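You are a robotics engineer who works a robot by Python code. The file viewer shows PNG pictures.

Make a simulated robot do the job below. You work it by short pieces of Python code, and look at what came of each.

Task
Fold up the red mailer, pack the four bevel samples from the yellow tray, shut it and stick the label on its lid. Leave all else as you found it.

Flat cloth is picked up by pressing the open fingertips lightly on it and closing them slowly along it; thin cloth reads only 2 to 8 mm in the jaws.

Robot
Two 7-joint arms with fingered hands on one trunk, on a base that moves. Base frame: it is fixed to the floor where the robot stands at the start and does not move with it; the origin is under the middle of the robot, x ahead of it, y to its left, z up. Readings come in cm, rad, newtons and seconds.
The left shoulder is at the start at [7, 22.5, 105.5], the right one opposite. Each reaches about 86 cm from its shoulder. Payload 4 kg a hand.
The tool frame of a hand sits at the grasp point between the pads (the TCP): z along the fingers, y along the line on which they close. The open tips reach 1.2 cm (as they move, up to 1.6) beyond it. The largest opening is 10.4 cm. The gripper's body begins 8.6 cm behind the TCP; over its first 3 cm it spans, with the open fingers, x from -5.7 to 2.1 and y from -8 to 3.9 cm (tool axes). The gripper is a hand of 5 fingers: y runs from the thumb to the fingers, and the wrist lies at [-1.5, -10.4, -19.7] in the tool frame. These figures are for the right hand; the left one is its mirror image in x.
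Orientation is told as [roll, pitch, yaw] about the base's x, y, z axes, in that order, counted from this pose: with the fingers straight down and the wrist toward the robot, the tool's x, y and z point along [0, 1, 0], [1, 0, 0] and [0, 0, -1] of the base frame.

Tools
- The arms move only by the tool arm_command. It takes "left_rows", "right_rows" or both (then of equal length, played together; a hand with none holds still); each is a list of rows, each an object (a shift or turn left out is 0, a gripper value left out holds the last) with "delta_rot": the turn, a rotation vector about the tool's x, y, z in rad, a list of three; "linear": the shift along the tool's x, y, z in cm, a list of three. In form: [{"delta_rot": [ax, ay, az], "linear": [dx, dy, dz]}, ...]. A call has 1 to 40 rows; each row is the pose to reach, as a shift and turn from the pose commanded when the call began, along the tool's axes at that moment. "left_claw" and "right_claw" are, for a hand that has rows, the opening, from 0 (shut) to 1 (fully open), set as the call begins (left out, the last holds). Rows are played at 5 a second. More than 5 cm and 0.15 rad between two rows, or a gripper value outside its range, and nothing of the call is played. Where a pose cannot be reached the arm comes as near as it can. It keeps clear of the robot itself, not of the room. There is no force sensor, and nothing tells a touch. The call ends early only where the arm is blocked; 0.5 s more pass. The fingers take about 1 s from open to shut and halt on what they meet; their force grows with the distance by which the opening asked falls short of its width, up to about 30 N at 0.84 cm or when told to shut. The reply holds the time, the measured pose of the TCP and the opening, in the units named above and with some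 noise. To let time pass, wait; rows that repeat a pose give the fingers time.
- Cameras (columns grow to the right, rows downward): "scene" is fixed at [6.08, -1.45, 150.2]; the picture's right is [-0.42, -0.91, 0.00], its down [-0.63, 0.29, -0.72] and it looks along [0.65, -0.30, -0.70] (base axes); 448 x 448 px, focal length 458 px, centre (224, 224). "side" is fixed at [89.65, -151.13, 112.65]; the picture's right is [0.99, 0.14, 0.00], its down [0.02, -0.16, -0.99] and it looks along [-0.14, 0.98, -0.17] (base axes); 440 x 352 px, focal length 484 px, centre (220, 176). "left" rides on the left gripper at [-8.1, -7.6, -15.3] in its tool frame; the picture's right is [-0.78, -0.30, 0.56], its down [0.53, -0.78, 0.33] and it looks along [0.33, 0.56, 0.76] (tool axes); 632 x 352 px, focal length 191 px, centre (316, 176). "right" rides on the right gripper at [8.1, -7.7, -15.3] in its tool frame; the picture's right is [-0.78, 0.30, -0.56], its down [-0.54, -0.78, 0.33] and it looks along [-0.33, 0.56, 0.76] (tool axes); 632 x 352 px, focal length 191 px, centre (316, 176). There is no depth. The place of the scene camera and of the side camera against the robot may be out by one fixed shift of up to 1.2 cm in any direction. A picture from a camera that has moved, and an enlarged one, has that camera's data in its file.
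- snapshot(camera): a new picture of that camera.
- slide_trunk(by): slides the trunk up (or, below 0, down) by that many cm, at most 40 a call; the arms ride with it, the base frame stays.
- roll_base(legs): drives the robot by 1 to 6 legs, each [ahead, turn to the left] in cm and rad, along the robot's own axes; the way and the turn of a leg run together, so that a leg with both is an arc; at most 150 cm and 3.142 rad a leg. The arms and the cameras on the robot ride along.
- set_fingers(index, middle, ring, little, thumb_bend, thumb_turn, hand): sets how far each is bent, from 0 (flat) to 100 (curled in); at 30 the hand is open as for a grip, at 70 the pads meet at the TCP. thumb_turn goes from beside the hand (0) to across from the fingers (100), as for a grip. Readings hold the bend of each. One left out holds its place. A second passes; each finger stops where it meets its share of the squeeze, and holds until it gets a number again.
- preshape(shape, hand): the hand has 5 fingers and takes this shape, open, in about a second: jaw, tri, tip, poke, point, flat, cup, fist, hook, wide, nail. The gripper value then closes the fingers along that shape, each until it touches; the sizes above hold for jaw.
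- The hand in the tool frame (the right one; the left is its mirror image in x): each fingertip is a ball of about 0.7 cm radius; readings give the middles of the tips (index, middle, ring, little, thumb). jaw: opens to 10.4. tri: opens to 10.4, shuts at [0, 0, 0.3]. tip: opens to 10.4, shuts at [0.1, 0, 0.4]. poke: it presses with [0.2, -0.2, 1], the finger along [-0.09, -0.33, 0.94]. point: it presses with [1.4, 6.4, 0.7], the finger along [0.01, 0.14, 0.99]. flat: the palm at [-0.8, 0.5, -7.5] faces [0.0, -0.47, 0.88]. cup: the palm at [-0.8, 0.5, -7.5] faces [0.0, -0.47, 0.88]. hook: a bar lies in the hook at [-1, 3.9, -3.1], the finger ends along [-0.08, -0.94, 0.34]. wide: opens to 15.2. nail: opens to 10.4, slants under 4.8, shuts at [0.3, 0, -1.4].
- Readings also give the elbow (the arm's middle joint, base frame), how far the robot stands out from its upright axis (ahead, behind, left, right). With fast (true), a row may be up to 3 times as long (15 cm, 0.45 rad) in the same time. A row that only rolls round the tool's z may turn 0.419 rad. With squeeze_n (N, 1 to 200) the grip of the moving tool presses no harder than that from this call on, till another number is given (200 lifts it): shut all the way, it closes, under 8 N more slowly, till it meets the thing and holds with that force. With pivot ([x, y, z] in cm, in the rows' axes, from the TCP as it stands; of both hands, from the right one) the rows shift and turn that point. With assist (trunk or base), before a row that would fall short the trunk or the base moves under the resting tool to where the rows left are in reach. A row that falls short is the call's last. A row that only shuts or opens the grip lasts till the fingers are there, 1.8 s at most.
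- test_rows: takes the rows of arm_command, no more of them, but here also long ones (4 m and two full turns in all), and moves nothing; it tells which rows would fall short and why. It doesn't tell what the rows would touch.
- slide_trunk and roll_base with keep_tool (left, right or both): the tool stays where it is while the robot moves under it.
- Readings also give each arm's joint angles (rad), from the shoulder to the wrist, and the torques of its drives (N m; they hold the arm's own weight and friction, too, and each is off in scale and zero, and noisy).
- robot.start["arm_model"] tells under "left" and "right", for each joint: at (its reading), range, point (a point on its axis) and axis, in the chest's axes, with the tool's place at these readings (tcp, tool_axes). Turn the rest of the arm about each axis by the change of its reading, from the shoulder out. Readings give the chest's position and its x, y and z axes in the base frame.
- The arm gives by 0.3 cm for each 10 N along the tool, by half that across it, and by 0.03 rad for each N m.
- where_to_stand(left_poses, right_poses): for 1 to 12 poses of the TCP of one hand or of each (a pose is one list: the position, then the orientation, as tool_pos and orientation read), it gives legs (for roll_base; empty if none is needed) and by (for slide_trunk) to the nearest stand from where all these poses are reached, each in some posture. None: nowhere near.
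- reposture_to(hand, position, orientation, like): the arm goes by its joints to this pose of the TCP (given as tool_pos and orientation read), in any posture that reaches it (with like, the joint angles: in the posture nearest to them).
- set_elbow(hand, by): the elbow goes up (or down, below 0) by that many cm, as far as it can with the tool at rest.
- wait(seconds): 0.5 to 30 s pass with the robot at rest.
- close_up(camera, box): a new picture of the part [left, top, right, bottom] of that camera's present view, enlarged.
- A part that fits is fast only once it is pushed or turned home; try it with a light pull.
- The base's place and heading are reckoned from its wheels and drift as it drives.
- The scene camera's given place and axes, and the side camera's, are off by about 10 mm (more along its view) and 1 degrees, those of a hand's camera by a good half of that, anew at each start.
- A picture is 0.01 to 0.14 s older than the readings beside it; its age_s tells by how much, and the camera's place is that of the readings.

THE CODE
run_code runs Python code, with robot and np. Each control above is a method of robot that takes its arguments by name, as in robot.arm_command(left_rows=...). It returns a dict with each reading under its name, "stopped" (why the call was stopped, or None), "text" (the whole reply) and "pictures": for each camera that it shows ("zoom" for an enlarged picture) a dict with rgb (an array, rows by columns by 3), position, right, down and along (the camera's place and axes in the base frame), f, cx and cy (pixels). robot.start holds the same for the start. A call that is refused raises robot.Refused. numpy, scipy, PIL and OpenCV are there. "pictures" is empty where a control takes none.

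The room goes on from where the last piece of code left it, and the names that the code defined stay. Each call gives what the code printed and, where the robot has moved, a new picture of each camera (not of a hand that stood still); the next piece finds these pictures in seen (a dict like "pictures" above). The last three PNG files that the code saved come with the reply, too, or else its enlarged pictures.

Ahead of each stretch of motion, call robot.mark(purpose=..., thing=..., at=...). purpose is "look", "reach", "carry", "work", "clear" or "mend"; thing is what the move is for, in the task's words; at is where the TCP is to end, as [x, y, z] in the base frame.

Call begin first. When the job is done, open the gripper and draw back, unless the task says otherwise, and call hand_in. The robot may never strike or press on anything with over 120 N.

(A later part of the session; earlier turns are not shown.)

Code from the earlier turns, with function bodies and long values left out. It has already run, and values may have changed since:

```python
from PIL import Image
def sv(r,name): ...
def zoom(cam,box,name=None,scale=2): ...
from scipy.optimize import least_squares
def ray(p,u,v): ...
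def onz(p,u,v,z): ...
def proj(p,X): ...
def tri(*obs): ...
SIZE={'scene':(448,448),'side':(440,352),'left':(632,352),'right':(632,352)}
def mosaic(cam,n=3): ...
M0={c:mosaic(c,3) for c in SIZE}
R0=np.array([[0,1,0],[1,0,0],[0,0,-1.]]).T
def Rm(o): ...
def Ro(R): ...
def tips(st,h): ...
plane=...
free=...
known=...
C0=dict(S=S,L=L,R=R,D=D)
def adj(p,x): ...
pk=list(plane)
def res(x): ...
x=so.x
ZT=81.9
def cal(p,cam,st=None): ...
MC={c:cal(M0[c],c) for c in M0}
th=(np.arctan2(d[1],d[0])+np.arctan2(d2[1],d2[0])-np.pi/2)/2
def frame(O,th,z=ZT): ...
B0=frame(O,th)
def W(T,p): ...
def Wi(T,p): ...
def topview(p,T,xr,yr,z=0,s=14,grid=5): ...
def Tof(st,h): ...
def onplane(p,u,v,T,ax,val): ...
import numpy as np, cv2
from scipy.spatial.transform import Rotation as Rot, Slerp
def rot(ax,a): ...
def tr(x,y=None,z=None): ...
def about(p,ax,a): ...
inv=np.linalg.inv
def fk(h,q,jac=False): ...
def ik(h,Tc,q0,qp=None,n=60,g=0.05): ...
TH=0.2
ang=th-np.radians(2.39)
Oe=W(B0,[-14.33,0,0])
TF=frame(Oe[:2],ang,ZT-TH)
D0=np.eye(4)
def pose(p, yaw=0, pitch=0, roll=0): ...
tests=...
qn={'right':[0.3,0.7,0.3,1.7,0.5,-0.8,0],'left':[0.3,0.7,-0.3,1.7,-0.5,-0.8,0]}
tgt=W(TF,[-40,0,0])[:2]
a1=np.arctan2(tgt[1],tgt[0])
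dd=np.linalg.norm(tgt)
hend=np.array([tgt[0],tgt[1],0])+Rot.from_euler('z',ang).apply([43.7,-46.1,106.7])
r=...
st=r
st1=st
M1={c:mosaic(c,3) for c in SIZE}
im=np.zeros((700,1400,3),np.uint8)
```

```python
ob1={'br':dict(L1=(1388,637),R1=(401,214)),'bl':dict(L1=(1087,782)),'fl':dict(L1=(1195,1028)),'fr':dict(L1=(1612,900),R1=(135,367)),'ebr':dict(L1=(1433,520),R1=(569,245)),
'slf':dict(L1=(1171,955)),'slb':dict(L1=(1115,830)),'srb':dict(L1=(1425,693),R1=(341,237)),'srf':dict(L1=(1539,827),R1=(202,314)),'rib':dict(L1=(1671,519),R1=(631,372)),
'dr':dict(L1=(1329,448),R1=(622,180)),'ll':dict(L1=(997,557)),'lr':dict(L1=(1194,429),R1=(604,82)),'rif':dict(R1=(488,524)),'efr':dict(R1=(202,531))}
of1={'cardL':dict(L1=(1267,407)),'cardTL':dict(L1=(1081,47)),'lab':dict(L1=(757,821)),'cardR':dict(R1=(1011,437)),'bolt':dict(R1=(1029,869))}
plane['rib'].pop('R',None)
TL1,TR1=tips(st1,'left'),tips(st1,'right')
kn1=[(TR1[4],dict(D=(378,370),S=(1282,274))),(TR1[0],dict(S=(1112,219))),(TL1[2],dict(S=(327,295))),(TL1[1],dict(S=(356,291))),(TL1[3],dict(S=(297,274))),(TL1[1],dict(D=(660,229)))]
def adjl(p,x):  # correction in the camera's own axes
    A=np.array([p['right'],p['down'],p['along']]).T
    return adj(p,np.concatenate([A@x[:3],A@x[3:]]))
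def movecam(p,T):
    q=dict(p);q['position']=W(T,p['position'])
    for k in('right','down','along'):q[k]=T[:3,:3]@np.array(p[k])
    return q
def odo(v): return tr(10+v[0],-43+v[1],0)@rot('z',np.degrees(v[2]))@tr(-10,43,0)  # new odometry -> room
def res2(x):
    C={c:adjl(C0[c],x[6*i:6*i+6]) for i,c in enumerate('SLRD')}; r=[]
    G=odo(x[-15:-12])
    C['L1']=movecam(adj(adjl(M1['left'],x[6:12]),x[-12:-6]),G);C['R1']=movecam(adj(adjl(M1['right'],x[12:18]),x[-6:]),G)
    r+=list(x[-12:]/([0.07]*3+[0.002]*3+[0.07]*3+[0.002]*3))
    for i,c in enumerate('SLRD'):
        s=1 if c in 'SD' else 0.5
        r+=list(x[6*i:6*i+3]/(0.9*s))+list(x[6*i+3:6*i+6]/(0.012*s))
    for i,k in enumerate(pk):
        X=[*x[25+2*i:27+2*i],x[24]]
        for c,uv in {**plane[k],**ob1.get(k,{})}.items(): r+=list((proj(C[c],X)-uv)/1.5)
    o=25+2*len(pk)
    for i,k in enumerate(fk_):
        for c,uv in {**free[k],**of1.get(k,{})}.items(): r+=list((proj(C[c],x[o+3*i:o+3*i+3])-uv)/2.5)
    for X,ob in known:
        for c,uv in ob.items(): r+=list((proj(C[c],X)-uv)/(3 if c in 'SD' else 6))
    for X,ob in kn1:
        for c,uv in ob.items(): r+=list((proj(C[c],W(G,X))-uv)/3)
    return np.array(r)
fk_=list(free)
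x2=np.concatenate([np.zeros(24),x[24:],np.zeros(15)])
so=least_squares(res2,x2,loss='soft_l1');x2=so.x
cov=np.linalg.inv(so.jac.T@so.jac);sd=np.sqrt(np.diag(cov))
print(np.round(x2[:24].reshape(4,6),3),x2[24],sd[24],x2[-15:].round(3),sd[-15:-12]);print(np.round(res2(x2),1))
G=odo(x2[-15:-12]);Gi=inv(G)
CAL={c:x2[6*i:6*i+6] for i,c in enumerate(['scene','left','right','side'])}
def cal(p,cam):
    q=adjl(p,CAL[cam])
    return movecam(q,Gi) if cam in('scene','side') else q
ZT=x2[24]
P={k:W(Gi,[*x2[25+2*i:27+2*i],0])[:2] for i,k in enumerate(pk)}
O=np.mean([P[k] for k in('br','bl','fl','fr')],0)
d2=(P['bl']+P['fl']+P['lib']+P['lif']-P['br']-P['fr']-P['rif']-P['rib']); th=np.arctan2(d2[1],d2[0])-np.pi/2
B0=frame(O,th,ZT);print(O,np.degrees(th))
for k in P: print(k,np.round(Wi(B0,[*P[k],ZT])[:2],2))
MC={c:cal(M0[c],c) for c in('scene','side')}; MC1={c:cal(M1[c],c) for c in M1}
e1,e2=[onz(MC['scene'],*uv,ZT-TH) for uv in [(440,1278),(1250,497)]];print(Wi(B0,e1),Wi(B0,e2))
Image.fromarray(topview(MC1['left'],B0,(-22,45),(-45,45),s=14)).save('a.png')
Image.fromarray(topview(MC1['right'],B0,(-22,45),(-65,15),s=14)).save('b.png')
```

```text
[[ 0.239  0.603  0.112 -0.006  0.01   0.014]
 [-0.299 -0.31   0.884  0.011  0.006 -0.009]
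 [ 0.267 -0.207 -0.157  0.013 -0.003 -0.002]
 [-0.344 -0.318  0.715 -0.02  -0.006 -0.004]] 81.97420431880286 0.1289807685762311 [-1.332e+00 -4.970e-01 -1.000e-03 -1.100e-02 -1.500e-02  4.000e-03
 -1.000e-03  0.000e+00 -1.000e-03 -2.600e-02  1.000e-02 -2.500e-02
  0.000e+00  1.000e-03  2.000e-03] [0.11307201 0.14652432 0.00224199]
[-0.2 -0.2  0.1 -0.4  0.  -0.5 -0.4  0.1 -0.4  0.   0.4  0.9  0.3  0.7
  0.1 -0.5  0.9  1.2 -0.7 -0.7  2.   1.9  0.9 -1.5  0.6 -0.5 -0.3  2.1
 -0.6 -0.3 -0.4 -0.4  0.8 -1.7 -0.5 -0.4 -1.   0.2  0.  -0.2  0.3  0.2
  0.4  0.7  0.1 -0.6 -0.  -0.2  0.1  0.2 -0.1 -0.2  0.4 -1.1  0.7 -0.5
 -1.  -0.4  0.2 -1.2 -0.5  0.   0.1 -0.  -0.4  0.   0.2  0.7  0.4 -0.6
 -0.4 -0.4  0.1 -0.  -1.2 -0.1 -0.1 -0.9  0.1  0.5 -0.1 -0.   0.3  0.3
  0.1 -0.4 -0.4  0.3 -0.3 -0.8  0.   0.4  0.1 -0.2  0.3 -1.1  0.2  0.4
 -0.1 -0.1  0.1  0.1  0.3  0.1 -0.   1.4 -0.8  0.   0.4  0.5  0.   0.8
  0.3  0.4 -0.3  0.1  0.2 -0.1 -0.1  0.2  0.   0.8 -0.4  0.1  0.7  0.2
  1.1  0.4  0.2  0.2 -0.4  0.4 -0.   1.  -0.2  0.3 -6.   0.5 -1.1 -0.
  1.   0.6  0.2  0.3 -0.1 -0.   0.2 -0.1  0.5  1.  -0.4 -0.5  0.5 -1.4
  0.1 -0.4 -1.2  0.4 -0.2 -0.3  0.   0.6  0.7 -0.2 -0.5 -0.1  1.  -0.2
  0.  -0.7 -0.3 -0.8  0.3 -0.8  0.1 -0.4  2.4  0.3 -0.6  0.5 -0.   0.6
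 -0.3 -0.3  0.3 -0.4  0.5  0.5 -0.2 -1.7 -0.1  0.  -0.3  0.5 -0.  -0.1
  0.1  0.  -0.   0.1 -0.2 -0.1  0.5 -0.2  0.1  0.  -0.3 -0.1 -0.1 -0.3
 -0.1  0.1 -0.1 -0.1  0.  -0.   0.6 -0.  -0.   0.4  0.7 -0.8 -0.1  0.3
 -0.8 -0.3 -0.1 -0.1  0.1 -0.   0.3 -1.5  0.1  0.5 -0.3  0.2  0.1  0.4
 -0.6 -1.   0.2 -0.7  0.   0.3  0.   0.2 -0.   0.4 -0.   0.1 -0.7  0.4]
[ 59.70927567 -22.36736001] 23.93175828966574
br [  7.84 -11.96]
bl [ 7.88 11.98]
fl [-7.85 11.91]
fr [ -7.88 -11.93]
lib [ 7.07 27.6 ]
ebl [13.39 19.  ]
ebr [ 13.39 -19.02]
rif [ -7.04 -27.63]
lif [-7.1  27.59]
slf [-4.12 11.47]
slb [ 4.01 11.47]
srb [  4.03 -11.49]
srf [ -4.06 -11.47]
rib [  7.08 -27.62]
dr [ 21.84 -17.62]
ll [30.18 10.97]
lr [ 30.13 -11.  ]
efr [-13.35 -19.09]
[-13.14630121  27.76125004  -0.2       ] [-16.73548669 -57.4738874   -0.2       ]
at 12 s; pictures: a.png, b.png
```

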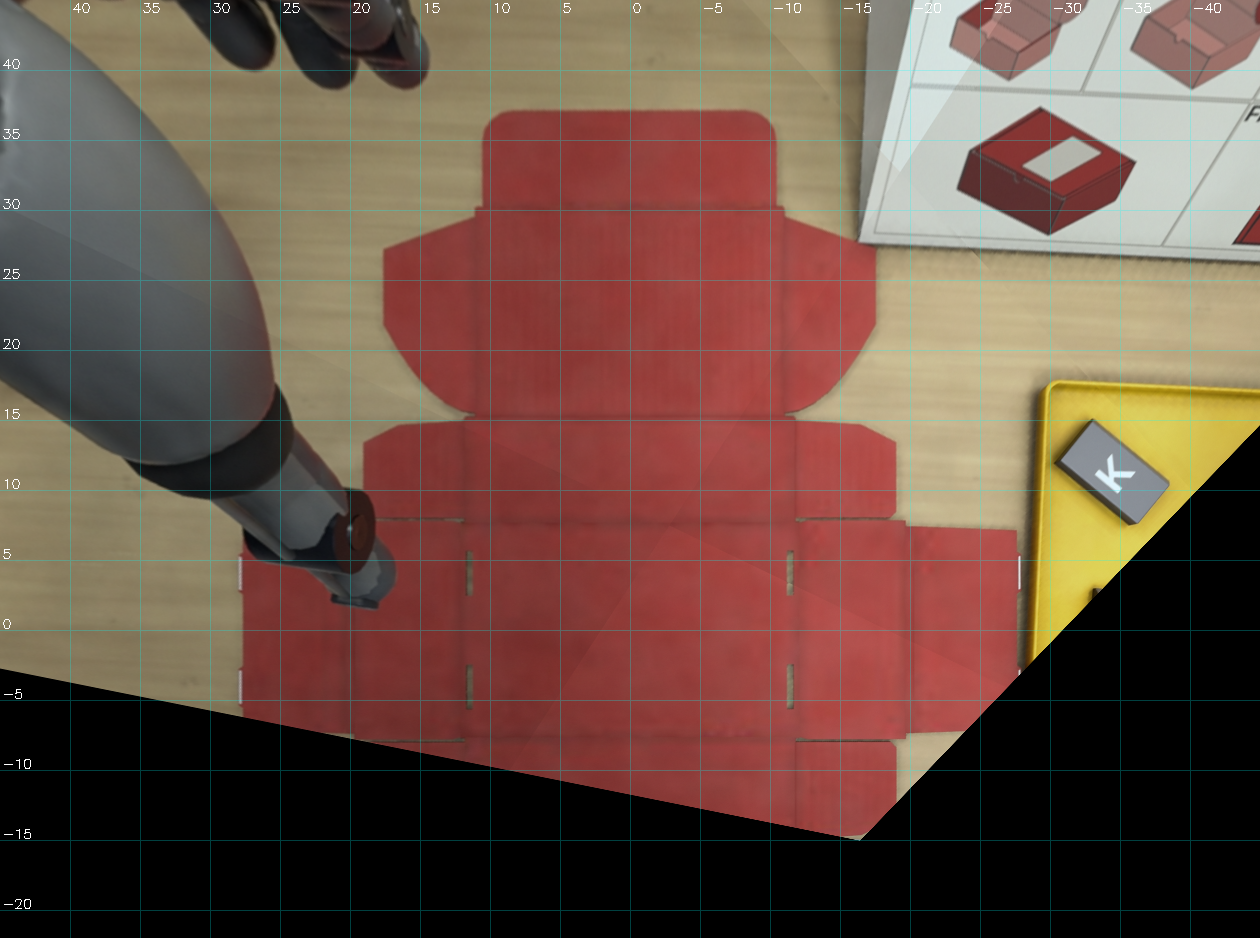

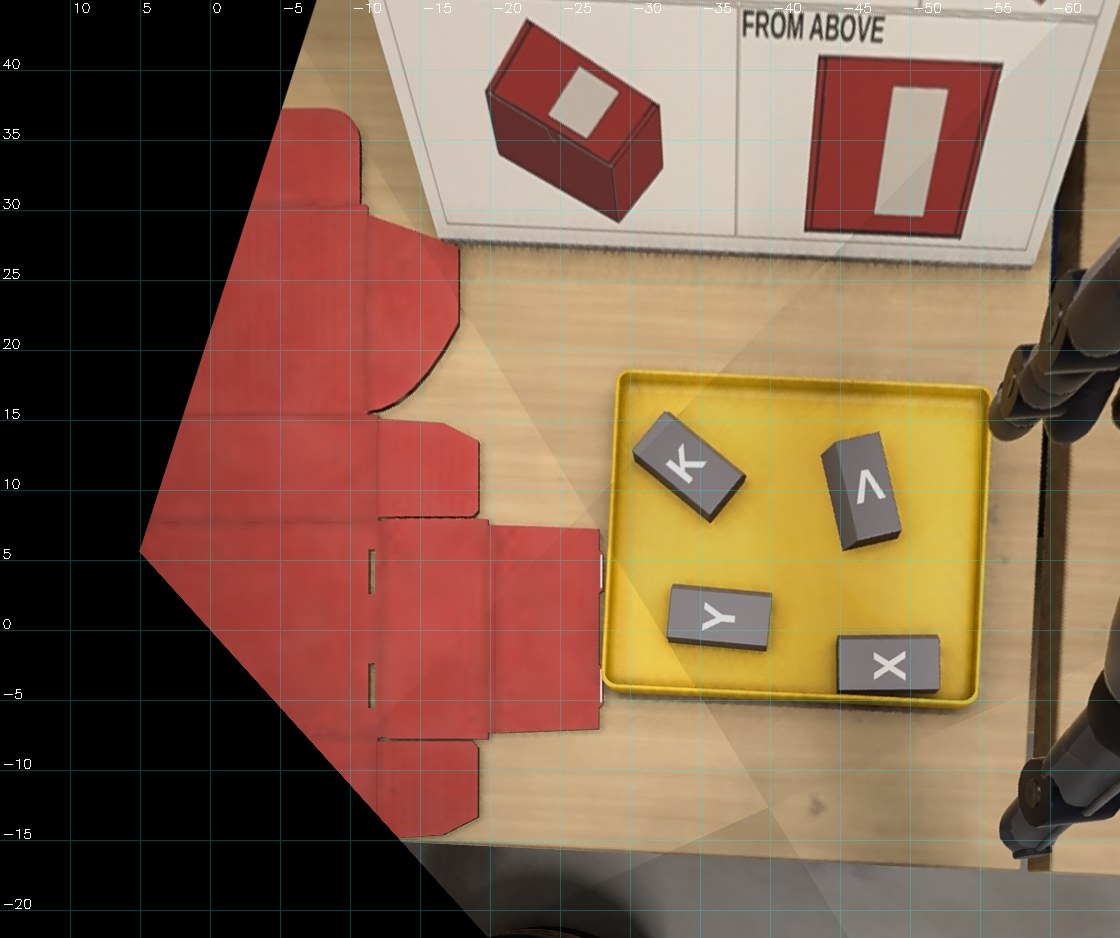

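```python
ang=th-np.radians(2.41); Oe=W(B0,[-14.31,0,0]); TF=frame(Oe[:2],ang,ZT-TH); TFi=inv(TF)
lib2=r'''
from scipy.interpolate import PchipInterpolator
# ---------- box model (frame: base centre, z=0 underside) ----------
def mir(pl): return [(a,-b) for a,b in pl]
def rect(x0,x1,y0,y1): return [(x0,y0),(x1,y0),(x1,y1),(x0,y1)]
ear=[(7.95,11.85),(7.95,18.7),(8.25,19.03),(13.4,19.03),(14.7,16.5),(15.0,11.85)]
dust=[(15.5,11.0),(15.7,12.2),(16.3,13.4),(18.5,15.6),(21.85,17.62),(27.3,17.62),(29.6,11.0)]
PAN={'base':(None,None,None,rect(-7.65,7.65,-12.05,12.05)),
 'F':('base',(-7.65,0),(0,1,0),rect(-15.25,-7.65,-11.85,11.85)),
 'K':('base',(7.65,0),(0,-1,0),rect(7.65,15.3,-11.85,11.85)),
 'lid':('K',(15.3,0),(0,-1,0),rect(15.3,30.2,-11,11)),
 'tuck':('lid',(30.2,0),(0,-1,0),[(30.2,-10.55),(35.3,-10.55),(36.6,-10),(37.2,-8.7),(37.2,8.7),(36.6,10),(35.3,10.55),(30.2,10.55)])}
for s,n in((1,'L'),(-1,'R')):
    m=(lambda p:p) if s>0 else mir
    PAN['eF'+n]=('F',(0,s*11.85),(s,0,0),m([(-a,b) for a,b in ear]))
    PAN['eK'+n]=('K',(0,s*11.85),(s,0,0),m(ear))
    PAN['d'+n]=('lid',(0,s*11.0),(s,0,0),m(dust))
    PAN['o'+n]=('base',(0,s*12.05),(s,0,0),m(rect(-7.8,7.8,12.05,19.7)))
    PAN['s'+n]=('o'+n,(0,s*19.7),(s,0,0),m(rect(-7.35,7.35,19.7,20.25)))
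    PAN['i'+n]=('s'+n,(0,s*20.25),(s,0,0),m([(-7.35,20.25),(7.35,20.25),(7.08,27.62),(5.5,27.62),(5.4,27.95),(2.7,27.95),(2.6,27.62),(-2.6,27.62),(-2.7,27.95),(-5.4,27.95),(-5.5,27.62),(-7.08,27.62)]))
def boxT(B,A):
    Ts={}
    for k,(par,pt,ax,pl) in PAN.items():
        Ts[k]=B@tr(0,0,0.1) if par is None else Ts[par]@about([*pt,0],ax,A.get(k,0))
    return Ts
def pdist(Q,T,pl):
    q=Wi(T,Q);pl=np.array(pl,float);a=pl;b=np.roll(pl,-1,0);ab=b-a
    d=q[:,None,:2]-a[None];t=np.clip((d*ab).sum(-1)/(ab*ab).sum(-1),0,1);e=np.linalg.norm(d-t[...,None]*ab,axis=-1).min(1)
    y=q[:,1:2];cond=((a[:,1]>y)!=(b[:,1]>y));xi=a[:,0]+(y-a[:,1])*ab[:,0]/np.where(np.abs(ab[:,1])<1e-9,1e-9,ab[:,1])
    ins=(cond&(q[:,0:1]<xi)).sum(1)%2==1
    return np.hypot(np.where(ins,0,e),q[:,2])-0.1
# ---------- hand model (right hand; left mirrored in x) ----------
MCP=np.array([[1.2,3.1,-8.0],[-1.0,3.5,-8.1],[-3.0,2.9,-8.05],[-4.8,2.0,-7.9],[0.8,-2.8,-9.6]])
LEN=np.array([[4.65,2.5,1.5],[5.0,2.85,1.75],[4.75,2.8,1.7],[3.8,2.1,1.4],[4.9,3.35,2.1]])
JAW_O=np.array([[0.6,5.9,0.3],[-1.1,5.9,0.4],[-2.8,6,0],[-4.3,5.7,-1.9],[0,-6,0.2]])
JAW_S=np.array([[0.6,0.7,0.4],[-1.1,0.7,0.4],[-2.7,0.8,0],[-4.2,1,-1.2],[0,-0.8,0.3]])
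def jaw(c): return JAW_S+(JAW_O-JAW_S)*c
FN=['index','middle','ring','little','thumb']
_hc={}
def chain(i,tip):
    d=tip-MCP[i];D=np.linalg.norm(d);u=d/D;l=LEN[i]
    n=np.array([0,u[2],-u[1]]) if i<4 else np.array([0,-u[2],u[1]]);n=n/np.linalg.norm(n)
    ks=np.linspace(0,1.9,96);an=np.stack([0*ks,ks,1.9*ks],1);X=(l*np.cos(an)).sum(1);Y=(l*np.sin(an)).sum(1);j=np.argmin(np.abs(np.hypot(X,Y)-D))
    a0=np.arctan2(Y[j],X[j]);pts=[MCP[i]]
    for m in range(2): pts.append(pts[-1]+l[m]*(u*np.cos(a0-an[j,m])+n*np.sin(a0-an[j,m])))
    return pts+[tip]
def spheres(h,tp):
    key=(h,np.round(tp,2).tobytes())
    if key in _hc:return _hc[key]
    C=[];Rr=[];N=[]
    def cap(a,b,r0,r1,n):
        k=max(2,int(np.linalg.norm(np.array(b)-a)/0.5)+1)
        for t in np.linspace(0,1,k):C.append(np.array(a)*(1-t)+np.array(b)*t);Rr.append(r0*(1-t)+r1*t);N.append(n)
    for i in range(5):
        p=chain(i,np.array(tp[i],float));rr=[0.9,0.85,0.78,0.72] if i<4 else [1.5,1.05,0.9,0.8]
        for m in range(3):cap(p[m],p[m+1],rr[m],rr[m+1],FN[i]+str(m))
        if i<4:cap([MCP[i][0]*0.65-0.5,-3.8,-11.3],MCP[i]+[0,-0.7,-0.3],1.7,1.3,'palm')
    cap([-1.5,-7.3,-15.6],[-1.5,-6.8,-14.9],3.7,3.7,'cuff')
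    for a in np.arange(0,6.28,0.5):
        v=np.array([np.cos(a),0.8*np.sin(a),-0.6*np.sin(a)])*2.2;C.append(np.array([-1.5,-5.6,-13.3])+v);Rr.append(1.0);N.append('cuff')
    C.append(np.array([-1.5,-10.4,-19.7]));Rr.append(4.0);N.append('wrist')
    C.append(np.array([8.5,-8.3,-16.2]));Rr.append(2.1);N.append('cam');cap([2,-7.5,-15.3],[7.5,-8.2,-16],0.7,0.7,'cam')
    C=np.array(C)
    if h=='left':C[:,0]*=-1
    _hc[key]=(C,np.array(Rr),np.array(N));return _hc[key]
def boxd(Q,T,lo,hi):
    q=Wi(T,Q);d=np.maximum(np.array(lo)-q,q-np.array(hi));return np.linalg.norm(np.maximum(d,0),axis=1)+np.minimum(d.max(1),0)
def clear(h,T,tp,B,A,lim=0.8,other=None,skip=()):
    C,Rr,N=spheres(h,tp);Q=W(T,C);out={}
    ds={k:pdist(Q,Tk,PAN[k][3]) for k,Tk in boxT(B,A).items()} if B is not None else {}
    for k,(To,lo,hi) in OBS.items():ds[k]=boxd(Q,To,lo,hi)
    if other is not None:
        C2,R2,_=spheres(*[other[0],other[2]]);Q2=W(other[1],C2);ds['hand']=(np.linalg.norm(Q[:,None]-Q2[None],axis=-1)-R2).min(1)
    for k,d in ds.items():
        if k in skip:continue
        d=d-Rr;j=np.argmin(d)
        if d[j]<lim:out[k]=(str(N[j]),round(float(d[j]),2))
    return out
def rtips(st,h):
    t=np.array(st[h+'_fingertips'],float)
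    if h=='left':t[:,0]*=-1
    return t
def mx(h,p):
    p=np.array(p,float)
    if h=='left':p[...,0]*=-1
    return p
def cur(h): return TFi@Tof(st,h)
def chest():
    C=np.eye(4);C[:3,:3]=np.array(st['chest axes']).T;C[:3,3]=st['chest position'];return TFi@C
def desc(T):
    e=Rot.from_matrix(T[:3,:3]@R0.T).as_euler('ZYX',degrees=True);return np.round(T[:3,3],2).tolist(),np.round([e[0],-e[1],e[2]],1).tolist()
def dpose(a,b):
    return np.linalg.norm(a[:3,3]-b[:3,3]),np.linalg.norm(Rot.from_matrix(a[:3,:3].T@b[:3,:3]).as_rotvec())
def dense(wps,n=24):
    # smooth curve through the poses
    s=np.cumsum([0]+[max(dpose(a,b)[0]/4,dpose(a,b)[1]/0.13,1e-3) for a,b in zip(wps,wps[1:])])
    qs=[Rot.from_matrix(T[:3,:3]).as_quat() for T in wps]
    for i in range(1,len(qs)):
        if qs[i]@qs[i-1]<0:qs[i]=-qs[i]
    f=PchipInterpolator(s,np.hstack([[T[:3,3] for T in wps],qs]));out=[]
    for v in f(np.linspace(0,s[-1],n*(len(wps)-1)+1)):
        T=tr(v[:3]);T[:3,:3]=Rot.from_quat(v[3:]).as_matrix();out.append(T)
    return out
def lerp(a,b,t):
    T=tr(a[:3,3]*(1-t)+b[:3,3]*t);T[:3,:3]=a[:3,:3]@Rot.from_rotvec(t*Rot.from_matrix(a[:3,:3].T@b[:3,:3]).as_rotvec()).as_matrix();return T
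def path(wps,v=4.0,w=0.13,n=None,ease=True):
    D=dense(wps);s=np.cumsum([0]+[max(dpose(a,b)[0]/v,dpose(a,b)[1]/w,1e-6) for a,b in zip(D,D[1:])])
    if n is None:n=max(1,int(np.ceil(s[-1]+(1.4 if ease and s[-1]>2 else 0))))
    wt=np.ones(n)
    if ease and n>3:wt[[0,-1]]=0.5;wt[[1,-2]]=0.85
    u=np.cumsum(wt)/wt.sum()*s[-1];out=[]
    for ui in u:
        j=min(max(np.searchsorted(s,ui)-1,0),len(D)-2);out.append(lerp(D[j],D[j+1],min(1,(ui-s[j])/(s[j+1]-s[j]))))
    return out
def rows(h,Ts):
    Ci=inv(CMD[h]);out=[]
    for T in Ts:
        d=Ci@T;out.append({'linear':[round(float(v),4) for v in d[:3,3]],'delta_rot':[round(float(v),5) for v in Rot.from_matrix(d[:3,:3]).as_rotvec()]})
    return out
def pad(kw):
    n=max(len(v) for v in kw.values());return {h:list(v)+[v[-1]]*(n-len(v)) for h,v in kw.items()}
def test(**kw):
    kw=pad(kw);kw={h:v if len(v)<=40 else [v[int(i)] for i in np.linspace(0,len(v)-1,40)] for h,v in kw.items()}
    print(robot.test_rows(**{h+'_rows':rows(h,v) for h,v in kw.items()})['text'])
def sim(h,Ts,q=None,every=4):
    q=np.array(st[h+'_joint angles']) if q is None else q;C=chest()
    for i,T in enumerate(Ts):
        q,e,pts=ik(h,inv(C)@T,q,n=25)
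        if i%every==0 or i==len(Ts)-1 or e>0.3:print(i,np.round(q,2),round(e,2),'elb',np.round(W(C,pts[3])),'wr',np.round(W(C,pts[5])))
    return q
def status(hs=('left','right')):
    for h in hs:
        T=cur(h);print(h,desc(T),'err',np.round(T[:3,3]-CMD[h][:3,3],2),np.round(np.degrees(Rot.from_matrix(T[:3,:3]@CMD[h][:3,:3].T).as_rotvec()),1),'open',st[h+'_opening'],st[h+'_bend'],'\n   q',st[h+'_joint angles'],'tau',st[h+'_joint torques'],'elb',np.round(W(TFi,st[h+'_elbow'])),'\n   tips',np.round(W(T,st[h+'_fingertips']),2).tolist())
PICS=[]
def run(left=None,right=None,quiet=False,**opt):
    global st
    kw=pad({h:v for h,v in(('left',left),('right',right)) if v is not None});n=len(next(iter(kw.values())))
    for i in range(0,n,40):
        r=robot.arm_command(**{h+'_rows':rows(h,v[i:i+40]) for h,v in kw.items()},**opt);st=r
        PICS.append(r['pictures'])
        if r['stopped']:
            print('STOPPED',r['text'])
            for h in kw:CMD[h]=cur(h)
            return False
        for h,v in kw.items():CMD[h]=v[i:i+40][-1].copy()
    if not r['text'].startswith('time_s'):print(r['text'].split('time_s')[0])
    if not quiet:print('t',st['time_s']);status(tuple(kw))
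    return True
def mark(purpose,thing,T): robot.mark(purpose=purpose,thing=thing,at=[round(float(v),1) for v in W(TF,T[:3,3])])
def tcam(p,cam): return movecam(cal(p,cam),TFi)   # camera in the table frame
def shot(cam,box=None):
    if box is None:return tcam(robot.snapshot(camera=cam)['pictures'][cam],cam)
    return tcam(robot.close_up(camera=cam,box=[float(b) for b in box])['pictures']['zoom'],cam)
def look(cam,c,rad):
    p=shot(cam);uv=proj(p,c);d=(np.array(c)-p['position'])@p['along'];r=p['f']*rad/d;Wd,Hd=SIZE[cam];rx=min(r*Wd/Hd,Wd/2);ry=rx*Hd/Wd
    u=np.clip(uv[0],rx,Wd-rx);v=np.clip(uv[1],ry,Hd-ry);return shot(cam,[u-rx,v-ry,u+rx,v+ry])
def up(p,s):
    q=dict(p);q['rgb']=cv2.resize(p['rgb'],None,fx=s,fy=s,interpolation=cv2.INTER_CUBIC)
    for k in('f','cx','cy'):q[k]=p[k]*s
    return q
def line(im,p,a,b,col,w=1):
    X=np.linspace(a,b,8);ok=((X-p['position'])@p['along'])>1;uv=proj(p,X)
    for i in range(7):
        if ok[i] and ok[i+1] and np.abs(uv[i:i+2]).max()<1e4:cv2.line(im,tuple(np.round((uv[i]-0.5)*16).astype(int)),tuple(np.round((uv[i+1]-0.5)*16).astype(int)),col,w,cv2.LINE_AA,4)
def draw(p,B=None,A=None,hands=(),only=None):
    im=p['rgb'].copy()
    if B is not None:
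        for k,T in boxT(B,A).items():
            if only and k not in only:continue
            X=W(T,[[a,b,0] for a,b in PAN[k][3]])
            for a,b in zip(X,np.roll(X,-1,0)):line(im,p,a,b,(0,255,255))
    for h,T,tp in hands:
        C,Rr,N=spheres(h,tp);Q=W(T,C);d=(Q-p['position'])@p['along']
        for q,r,dd in list(zip(Q,Rr,d))[::2]:
            if dd>3:cv2.circle(im,tuple(np.round(proj(p,q)).astype(int)),int(p['f']*r/dd),(0,255,0),1,cv2.LINE_AA)
    return im
def save(im,n): Image.fromarray(im).save(n)
def vcam(pos,at,f=900,wh=(640,520)):
    a=np.array(at,float)-pos;a/=np.linalg.norm(a);r=np.cross(a,[0,0,1.]) if abs(a[2])<0.999 else np.array([0,-1.,0]);r/=np.linalg.norm(r)
    return dict(position=np.array(pos,float),along=a,right=r,down=np.cross(a,r),f=f,cx=wh[0]/2,cy=wh[1]/2,rgb=np.zeros((wh[1],wh[0],3),np.uint8))
'''
exec(lib2)
Bi=TFi@B0@tr(0,0,-TH)   # blank in the table frame
I4=np.eye(4)
OBS={'table':(I4,[0,-58,-3.2],[66,54,0]),'disp':(Bi@tr(21.1,33.2,0)@rot('z',11),[-3,0,0],[11,12,7.3]),'tray':(Bi@tr(-4.3,-28.1,0)@rot('z',-2.6),[0,-27,0],[23,0,1.6]),
     'card':(Bi@tr(27.7,-16.3,0)@rot('z',-2.4)@rot('y',29),[0,-42,0],[15,0,30.5])}
CMD={h:cur(h) for h in('left','right')}
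print(np.round(Bi,3),np.round(chest(),3));status()
p=tcam(M1['side'],'side');save(draw(p,Bi,{},[(h,cur(h),rtips(st,h)) for h in CMD])[:760,100:1000],'a.png')
p=tcam(M1['right'],'right');save(draw(p,Bi,{},[(h,cur(h),rtips(st,h)) for h in ['right']]),'b.png')
```

```text
[[ 0.999 -0.042  0.    14.297]
 [ 0.042  0.999  0.     0.602]
 [ 0.     0.     1.     0.   ]
 [ 0.     0.     0.     1.   ]] [[ 1.0000e+00 -2.1000e-02  1.0000e-03 -3.9289e+01]
 [ 2.1000e-02  1.0000e+00 -0.0000e+00 -3.2700e-01]
 [-1.0000e-03  0.0000e+00  1.0000e+00  3.5586e+01]
 [ 0.0000e+00  0.0000e+00  0.0000e+00  1.0000e+00]]
left ([21.75, 3.54, 33.7], [1.3, -0.1, -0.0]) err [0. 0. 0.] [0. 0. 0.] open 10.35 [30.0, 30.0, 30.0, 30.0, 30.0, 97.0] 
   q [1.384, 0.033, -0.651, 1.447, 0.492, -2.011, 0.721] tau [18.02, -0.9, 4.12, 2.44, -0.38, 0.56, -0.05] elb [-0. 23. 31.] 
   tips [[27.53, 3.03, 33.45], [27.63, 4.8, 33.23], [27.69, 6.45, 33.69], [27.36, 8.05, 35.6], [15.87, 3.45, 33.49]]
right ([5.46, -45.47, 24.94], [1.3, -0.2, -0.1]) err [0. 0. 0.] [0. 0. 0.] open 10.34 [30.0, 30.0, 30.0, 30.0, 30.0, 97.0] 
   q [-0.178, 1.337, 0.665, 2.021, 1.354, -1.489, 0.3] tau [7.59, 15.27, 6.82, 1.12, 0.09, 0.7, -0.01] elb [-31. -55.  29.] 
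   tips [[11.32, -44.76, 24.64], [11.3, -46.45, 24.49], [11.46, -48.08, 24.95], [11.22, -49.66, 26.85], [-0.45, -45.56, 24.74]]
at 12 s; pictures: a.png, b.png
```

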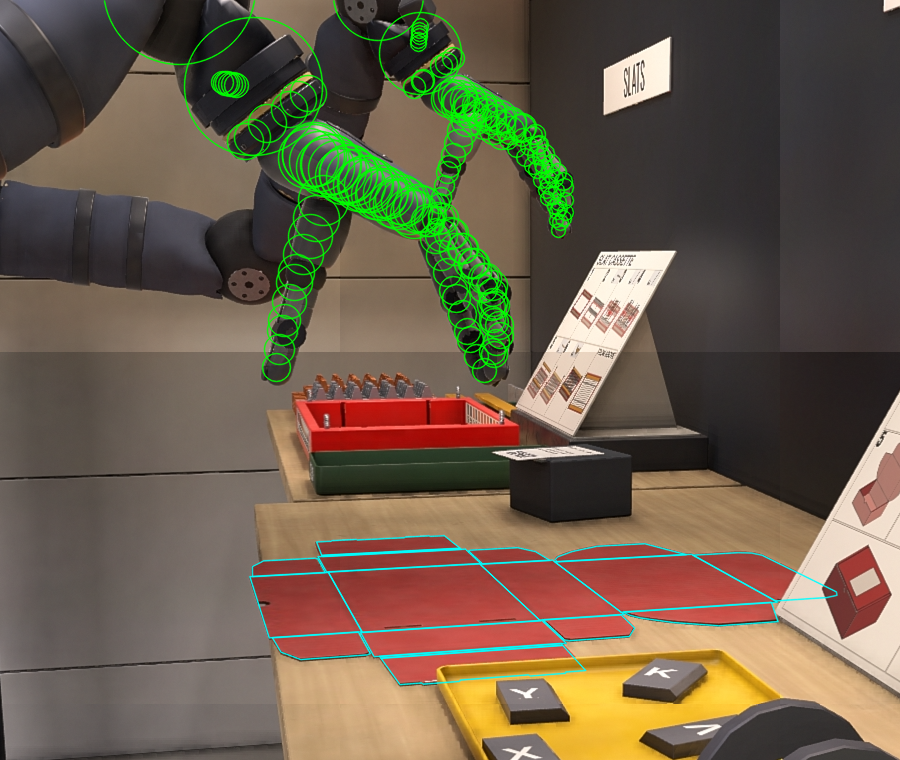

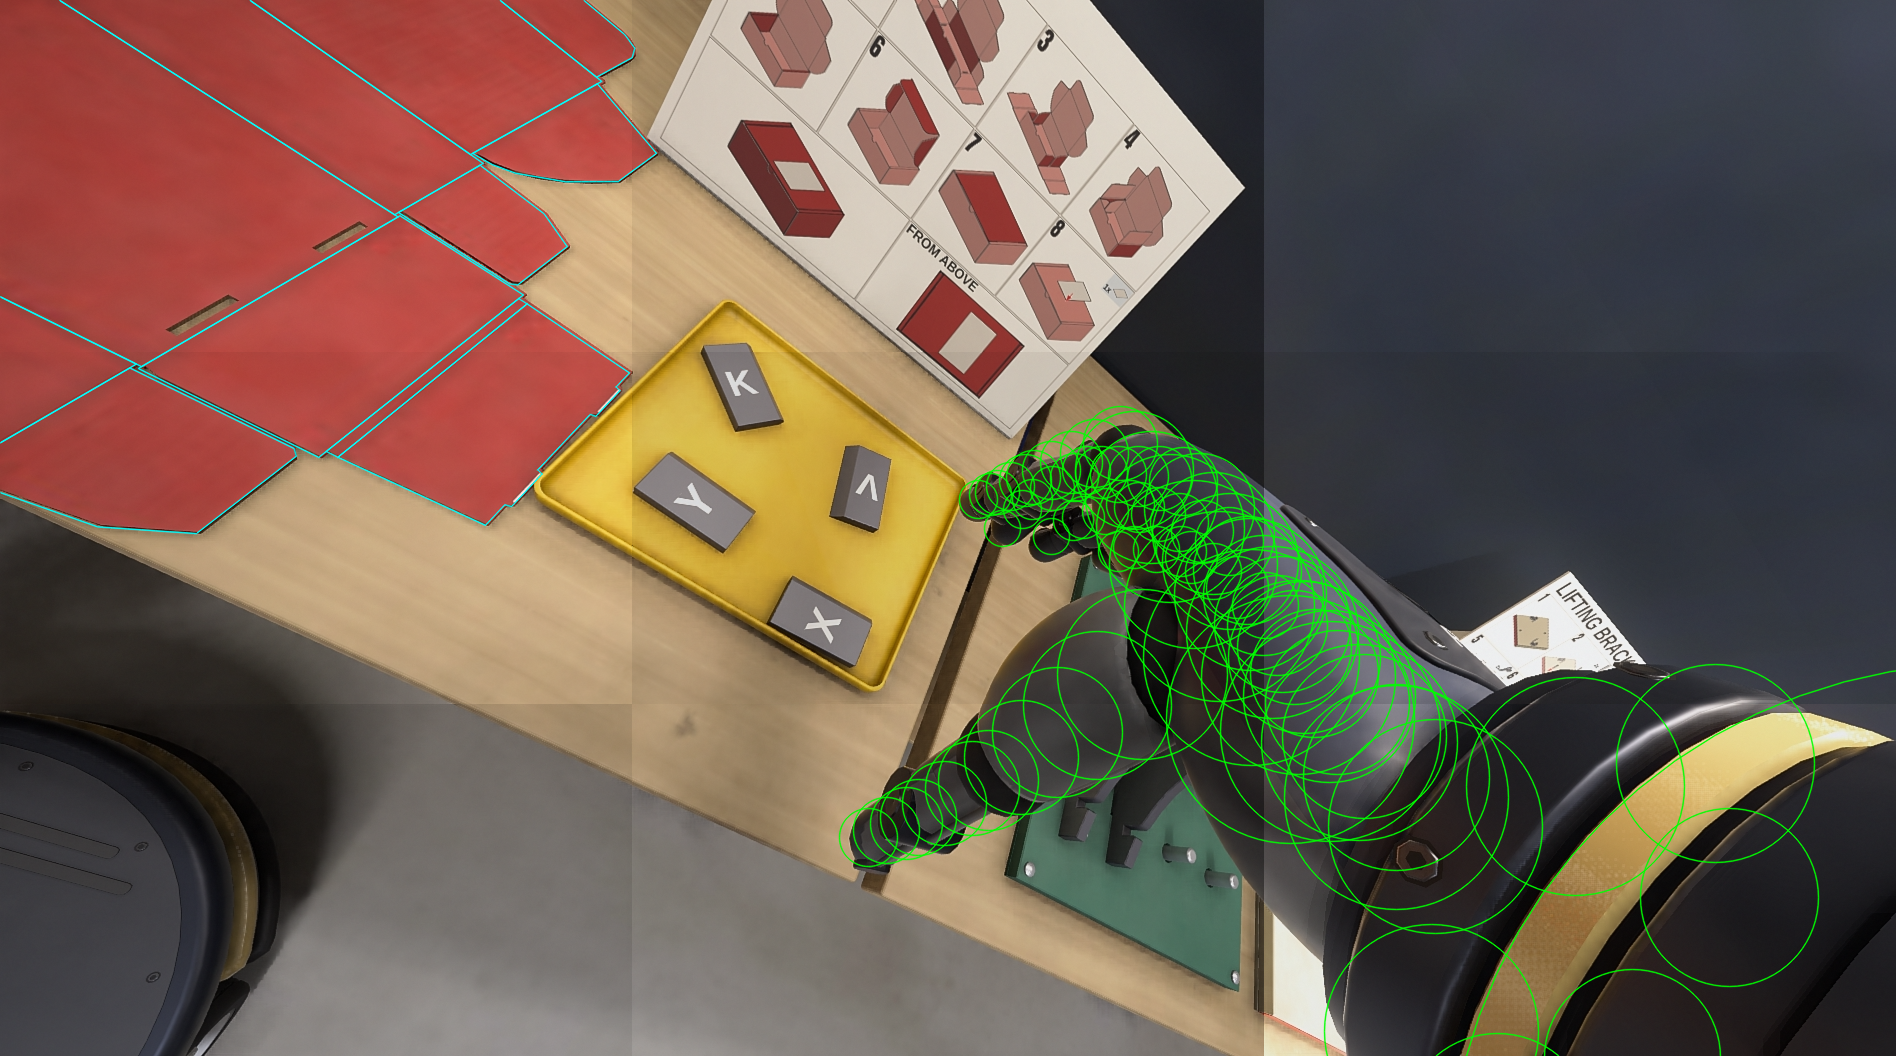

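```python
mark('reach','red mailer',tr(22,30,6))
st=robot.preshape(shape='flat',hand='left');print(st['left_fingertips'],st['left_bend'],st['left_opening'])
FLAT=rtips(st,'left')
p=up(look('side',W(cur('left'),[0,2,-7]),14),2);save(np.hstack([p['rgb'],draw(p,hands=[('left',cur('left'),FLAT)])]),'a.png')
p=up(shot('left'),1.5);save(np.vstack([p['rgb'],draw(p,hands=[('left',cur('left'),FLAT)])]),'b.png')
```

```text
[[-1.07, 9.14, -1.79], [1.07, 10.38, -1.64], [3.27, 9.07, -1.73], [5.26, 7.1, -3.08], [-4.71, 5.16, -4.47]] [4.0, 1.0, 6.0, 6.0, 33.0, 16.0] 0.03
at 13 s; pictures: scene, left, side, a.png, b.png
```

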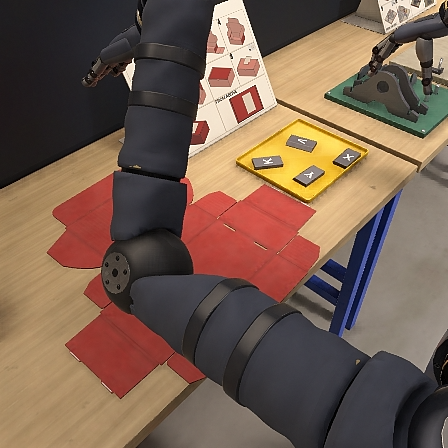

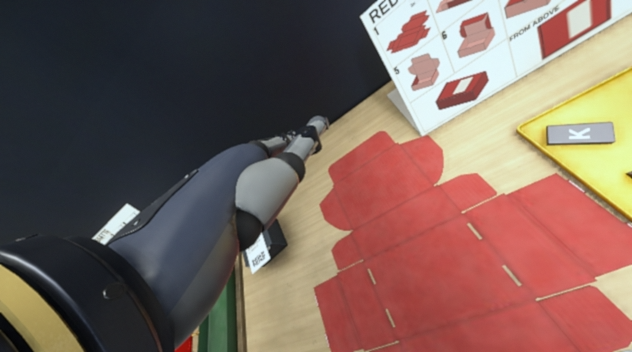

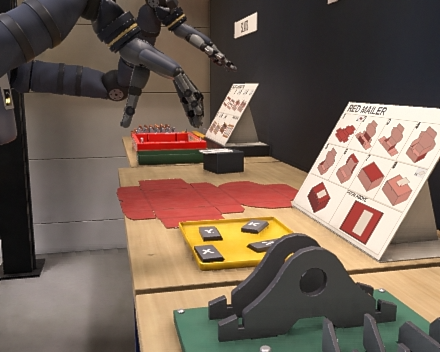

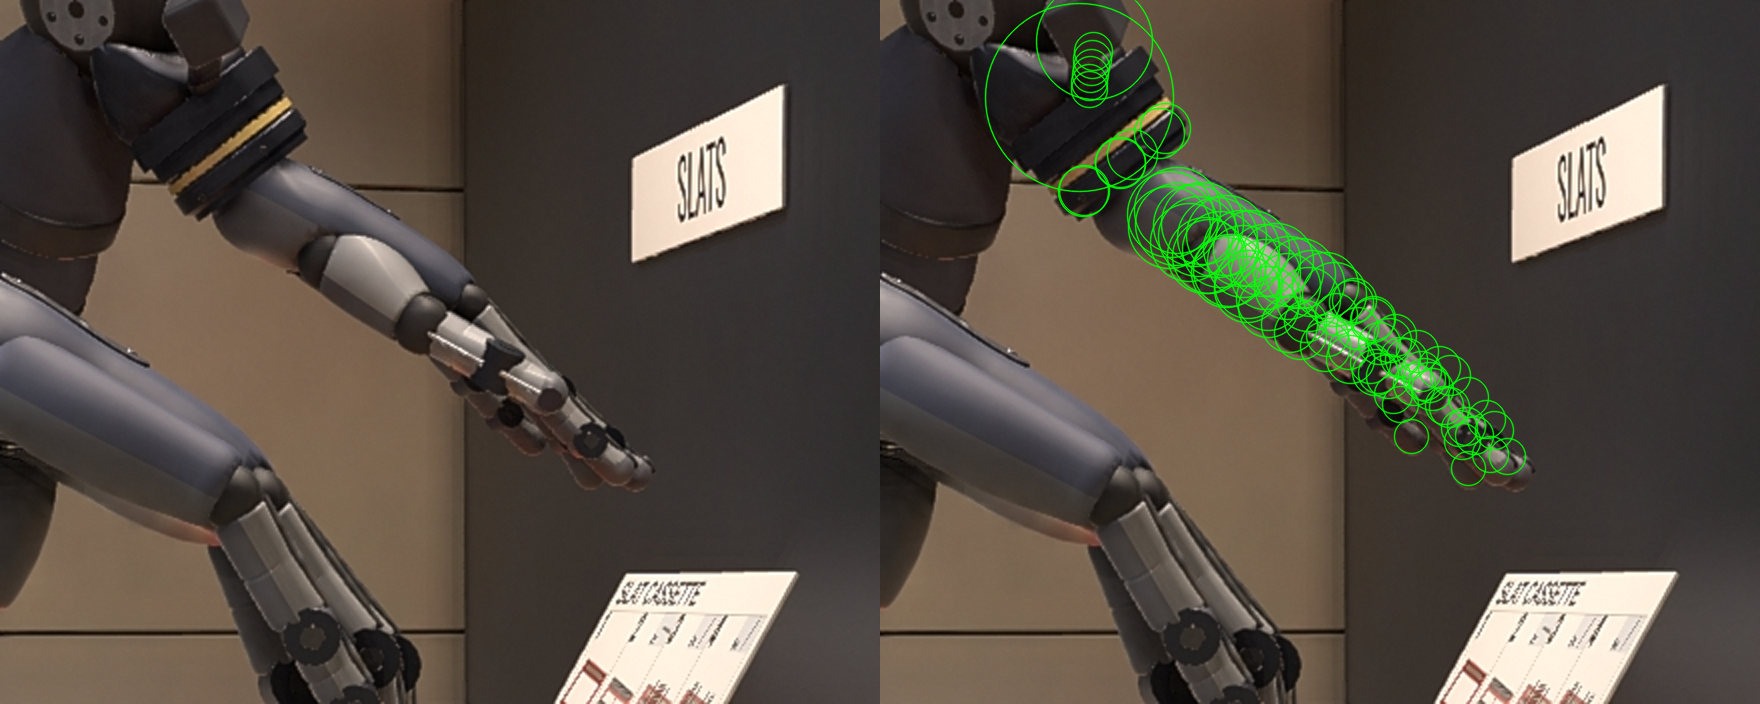

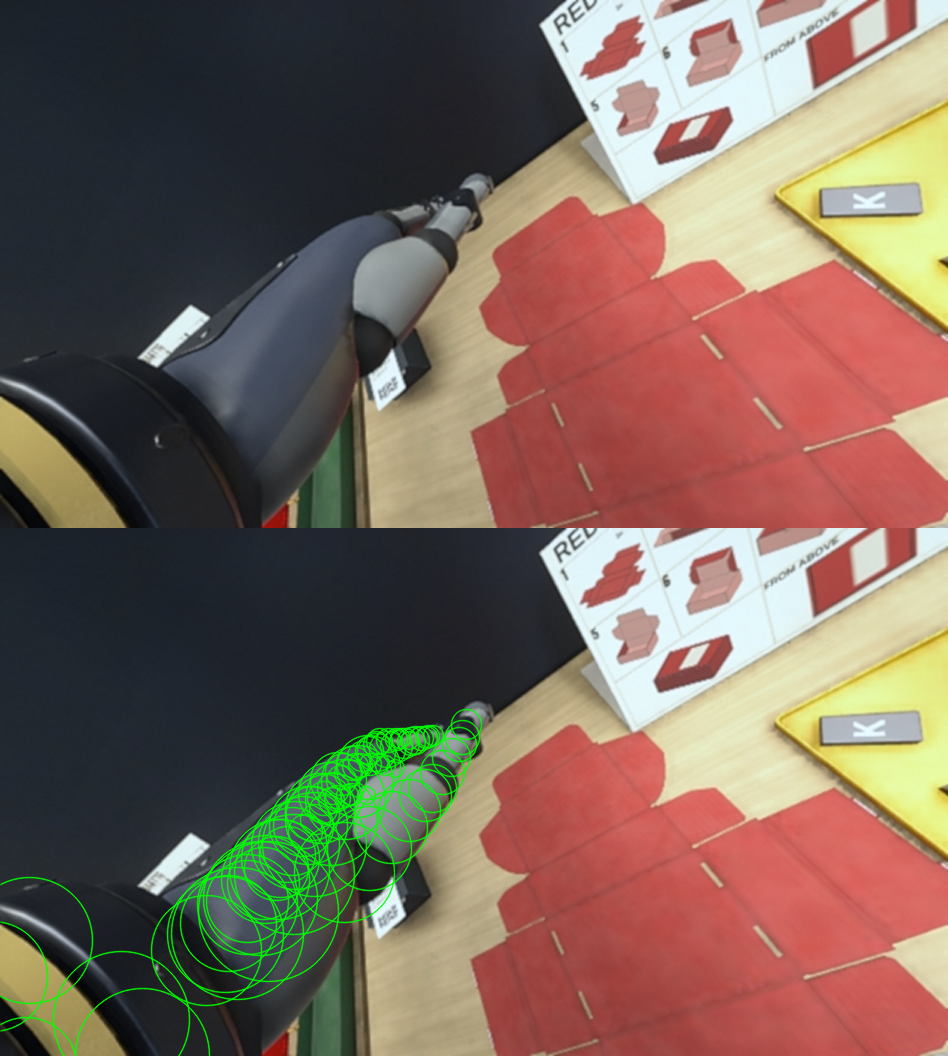

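```python
exec(lib2.split('def spheres')[1].split('def boxd')[0].join(['def spheres','']).replace("    C.append(np.array([-1.5,-10.4,-19.7]))","    C.append(np.array([-0.3,-4.3,-10.6]));Rr.append(1.9);N.append('thenar')\n    C.append(np.array([-1.5,-10.4,-19.7]))"));_hc.clear()
def fpose(h,tip,az,el,roll,pt=None):
    # flat hand: middle fingertip at tip, fingers along (az,el); roll 0 palm down, 90 thumb up, 180 palm up
    pt=mx(h,FLAT[1] if pt is None else pt)
    T=rot('z',az)@rot('y',-el)@rot('x',-roll if h=='left' else roll)@rot('y',-43)@D0
    return tr(np.array(tip,float)-T[:3,:3]@pt)@T
def at(T,pt,p): 
    T=T.copy();T[:3,3]=np.array(p,float)-T[:3,:3]@np.array(pt,float);return T
Bw=tr(4.3,0.6,0)
tilt=lambda a:rot('y',-a)
HR=lambda z:at(pose([0,0,0],50),JAW_O[4]*[1,1,0],[-6.8,-7,z])   # box frame
print(desc(HR(1.3)),W(HR(1.3),JAW_O).round(2))
for a in(100,110,115,120):print(a,clear('right',Bw@HR(1.3),JAW_O,Bw,{'K':a},1.2,skip=('base','table')))
def lidpt(B,A,r,y,off=0.85): return W(boxT(B,A)['K'],[7.65+r,y,-off])
Bt=tilt(15)@Bw
print('insert')
for y in(24,20,16,12,8.5):
    T=fpose('left',[23.5,y+0.6,2.6],-80,-8,175);print(y,clear('left',T,FLAT,Bt,{},2.5))
q=np.array([0.6,0.3,0,1.3,1.3,-1.9,-2.5])
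print('arc')
for a,az,el,ro in[(25,-82,-5,160),(35,-86,-4,148),(50,-90,-3,132),(70,-94,-5,112),(90,-97,-8,92),(112,-97,-12,72)]:
    T=fpose('left',lidpt(Bw,{'K':a},12,8.5),az,el,ro)
    q,e,pts=ik('left',inv(chest())@T,q,n=60)
    print(a,clear('left',T,FLAT,Bw,{'K':a},1.5,other=('right',Bw@HR(1.3),JAW_O)),np.round(q,2),round(e,2),np.round(W(chest(),pts[[3,5]])).tolist())
Lsb=fpose('left',[21,25,9],-80,-12,170)
pl=path([CMD['left'],lerp(CMD['left'],Lsb,0.5)@I4,Lsb],v=4.5,w=0.145)
pr=path([CMD['right'],Bi@tr(0,-8,0)@HR(10),Bi@HR(3.2)],n=len(pl))
print(len(pl));sim('left',pl);sim('right',pr);test(left=pl,right=pr)
for a,b in list(zip(pl,pr))[::2]:print(np.round(a[:3,3]),clear('left',a,FLAT,Bi,{},4,other=('right',b,JAW_O)),clear('right',b,JAW_O,Bi,{},3))
```

```text
([-2.94, -2.4, 1.3], [50.0, -0.0, 0.0]) [[ 0.39  2.5   1.  ]
 [ 1.69  1.41  0.9 ]
 [ 3.06  0.39  1.3 ]
 [ 4.01 -0.8   3.2 ]
 [-6.8  -7.    1.1 ]]
100 {'F': ('thumb2', 0.41)}
110 {'F': ('thumb2', 0.41), 'K': ('little0', 0.75), 'lid': ('little0', 0.76)}
115 {'F': ('thumb2', 0.41), 'K': ('little0', 0.09), 'lid': ('little0', 0.1)}
120 {'F': ('thumb2', 0.41), 'K': ('little0', -0.57), 'lid': ('palm', -0.83), 'tuck': ('wrist', -0.5), 'dR': ('cuff', 0.55)}
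insert
24 {'table': ('middle1', 1.49), 'disp': ('cam', 1.25)}
20 {'table': ('middle1', 1.49), 'disp': ('cam', -0.63)}
16 {'eKL': ('little2', 0.72), 'dL': ('ring2', 2.07), 'table': ('middle1', 1.49), 'disp': ('cam', -0.48)}
12 {'K': ('little2', 2.04), 'lid': ('ring2', 1.94), 'eKL': ('little0', 0.38), 'dL': ('thumb2', 1.17), 'table': ('middle1', 1.49), 'disp': ('cam', 0.08)}
8.5 {'K': ('little2', 0.38), 'lid': ('little2', 0.49), 'eKL': ('palm', -0.77), 'dL': ('thumb1', -0.87), 'table': ('middle1', 1.49), 'disp': ('cam', 0.74)}
arc
25 {'K': ('little2', 0.07), 'lid': ('index2', -0.78), 'eKL': ('little0', -0.18), 'dL': ('index1', -0.89)} [ 0.44  0.05  0.33  1.19  1.58 -1.83 -3.  ] 40.32 [[-17.0, 25.0, 7.0], [12.0, 35.0, 6.0]]
35 {'K': ('little2', -0.05), 'lid': ('index1', -0.82), 'eKL': ('little1', -0.19), 'dL': ('index1', -0.91)} [ 0.45  0.05  0.37  1.2   1.57 -1.97 -3.  ] 44.06 [[-17.0, 25.0, 7.0], [12.0, 36.0, 7.0]]
50 {'K': ('little2', -0.12), 'lid': ('ring2', -0.73), 'eKL': ('little2', -0.04), 'dL': ('index0', -0.73)} [ 0.55  0.05  0.38  0.92  1.68 -2.01 -3.  ] 51.52 [[-14.0, 25.0, 9.0], [15.0, 36.0, 3.0]]
70 {'K': ('little2', 0.02), 'lid': ('ring2', -0.81), 'eKL': ('little2', 0.15), 'dL': ('little2', -0.76)} [ 0.62  0.23  0.06  1.08  1.77 -1.99  0.55] 0.01 [[-13.0, 31.0, 11.0], [18.0, 37.0, 13.0]]
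90 {'K': ('little2', 0.19), 'lid': ('ring2', -0.71), 'eKL': ('little2', 0.24), 'dL': ('thumb2', -0.91)} [ 0.54  0.29  0.01  1.27  1.79 -2.01  0.28] 0.0 [[-15.0, 32.0, 10.0], [15.0, 36.0, 16.0]]
112 {'K': ('little2', 0.33), 'lid': ('ring2', -0.68), 'eKL': ('little2', 0.34), 'dL': ('thumb1', -1.04)} [ 0.41  0.32  0.03  1.5   1.74 -2.   -0.  ] 0.0 [[-19.0, 33.0, 8.0], [11.0, 36.0, 17.0]]
18
0 [ 1.36  0.05 -0.61  1.44  0.53 -2.01  0.74] 0.03 elb [-0. 23. 30.] wr [12.  7. 53.]
4 [ 1.24  0.19 -0.37  1.36  0.85 -2.01  0.92] 0.03 elb [-2. 28. 27.] wr [17. 20. 50.]
8 [ 1.07  0.29 -0.12  1.24  1.1  -2.01  1.11] 0.01 elb [-4. 32. 22.] wr [20. 33. 41.]
12 [ 0.91  0.35  0.15  1.05  1.31 -2.01  1.27] 0.0 elb [-8. 34. 18.] wr [20. 44. 29.]
16 [ 0.78  0.35  0.39  0.86  1.49 -2.    1.45] 0.0 elb [-10.  35.  15.] wr [16. 51. 17.]
17 [ 0.76  0.35  0.42  0.85  1.51 -1.99  1.49] 0.0 elb [-11.  35.  15.] wr [16. 51. 16.]
0 [-0.17  1.37  0.62  2.02  1.39 -1.44  0.29] 0.0 elb [-30. -55.  30.] wr [ -4. -46.  44.]
4 [-0.3   1.77  0.38  2.05  1.69 -0.91  0.15] 0.0 elb [-27. -55.  42.] wr [ -0. -40.  42.]
8 [-0.72  2.13  0.55  2.03  1.85 -0.53  0.  ] 0.0 elb [-18. -50.  48.] wr [  4. -31.  37.]
12 [-0.94  2.51  0.58  1.97  1.7  -0.24  0.26] 0.0 elb [ -8. -41.  50.] wr [  7. -21.  31.]
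15 [-1.15  2.57  0.78  1.91  1.1  -0.34  0.85] 4.93 elb [ -5. -39.  46.] wr [  7. -16.  28.]
16 [-1.15  2.57  0.79  1.89  0.96 -0.35  1.  ] 8.83 elb [ -5. -39.  46.] wr [  8. -16.  29.]
17 [-1.15  2.57  0.79  1.88  0.88 -0.36  1.09] 11.07 elb [ -5. -39.  46.] wr [  8. -17.  29.]
every row is in reach
left fingertips at the last pose, as now bent (base frame): [[58.2, 4.5, 92.3], [56.8, 2.8, 91.1], [54.5, 2.4, 91.6], [51.5, 3.3, 92.1], [58.9, 10.0, 94.5]]
right fingertips at the last pose, as now bent (base frame): [[59.0, -20.1, 84.8], [60.7, -20.4, 84.7], [62.3, -20.9, 85.1], [63.7, -21.5, 87.0], [56.3, -31.5, 84.9]]
[22.  4. 33.] {} {}
[21.  7. 32.] {} {}
[21. 10. 30.] {} {}
[21. 13. 28.] {} {}
[21. 16. 26.] {} {}
[21. 20. 24.] {} {}
[20. 23. 22.] {} {}
[20. 26. 20.] {} {}
[20. 29. 19.] {} {'base': ('middle2', 2.93)}
at 13 s; pictures: scene, side
```

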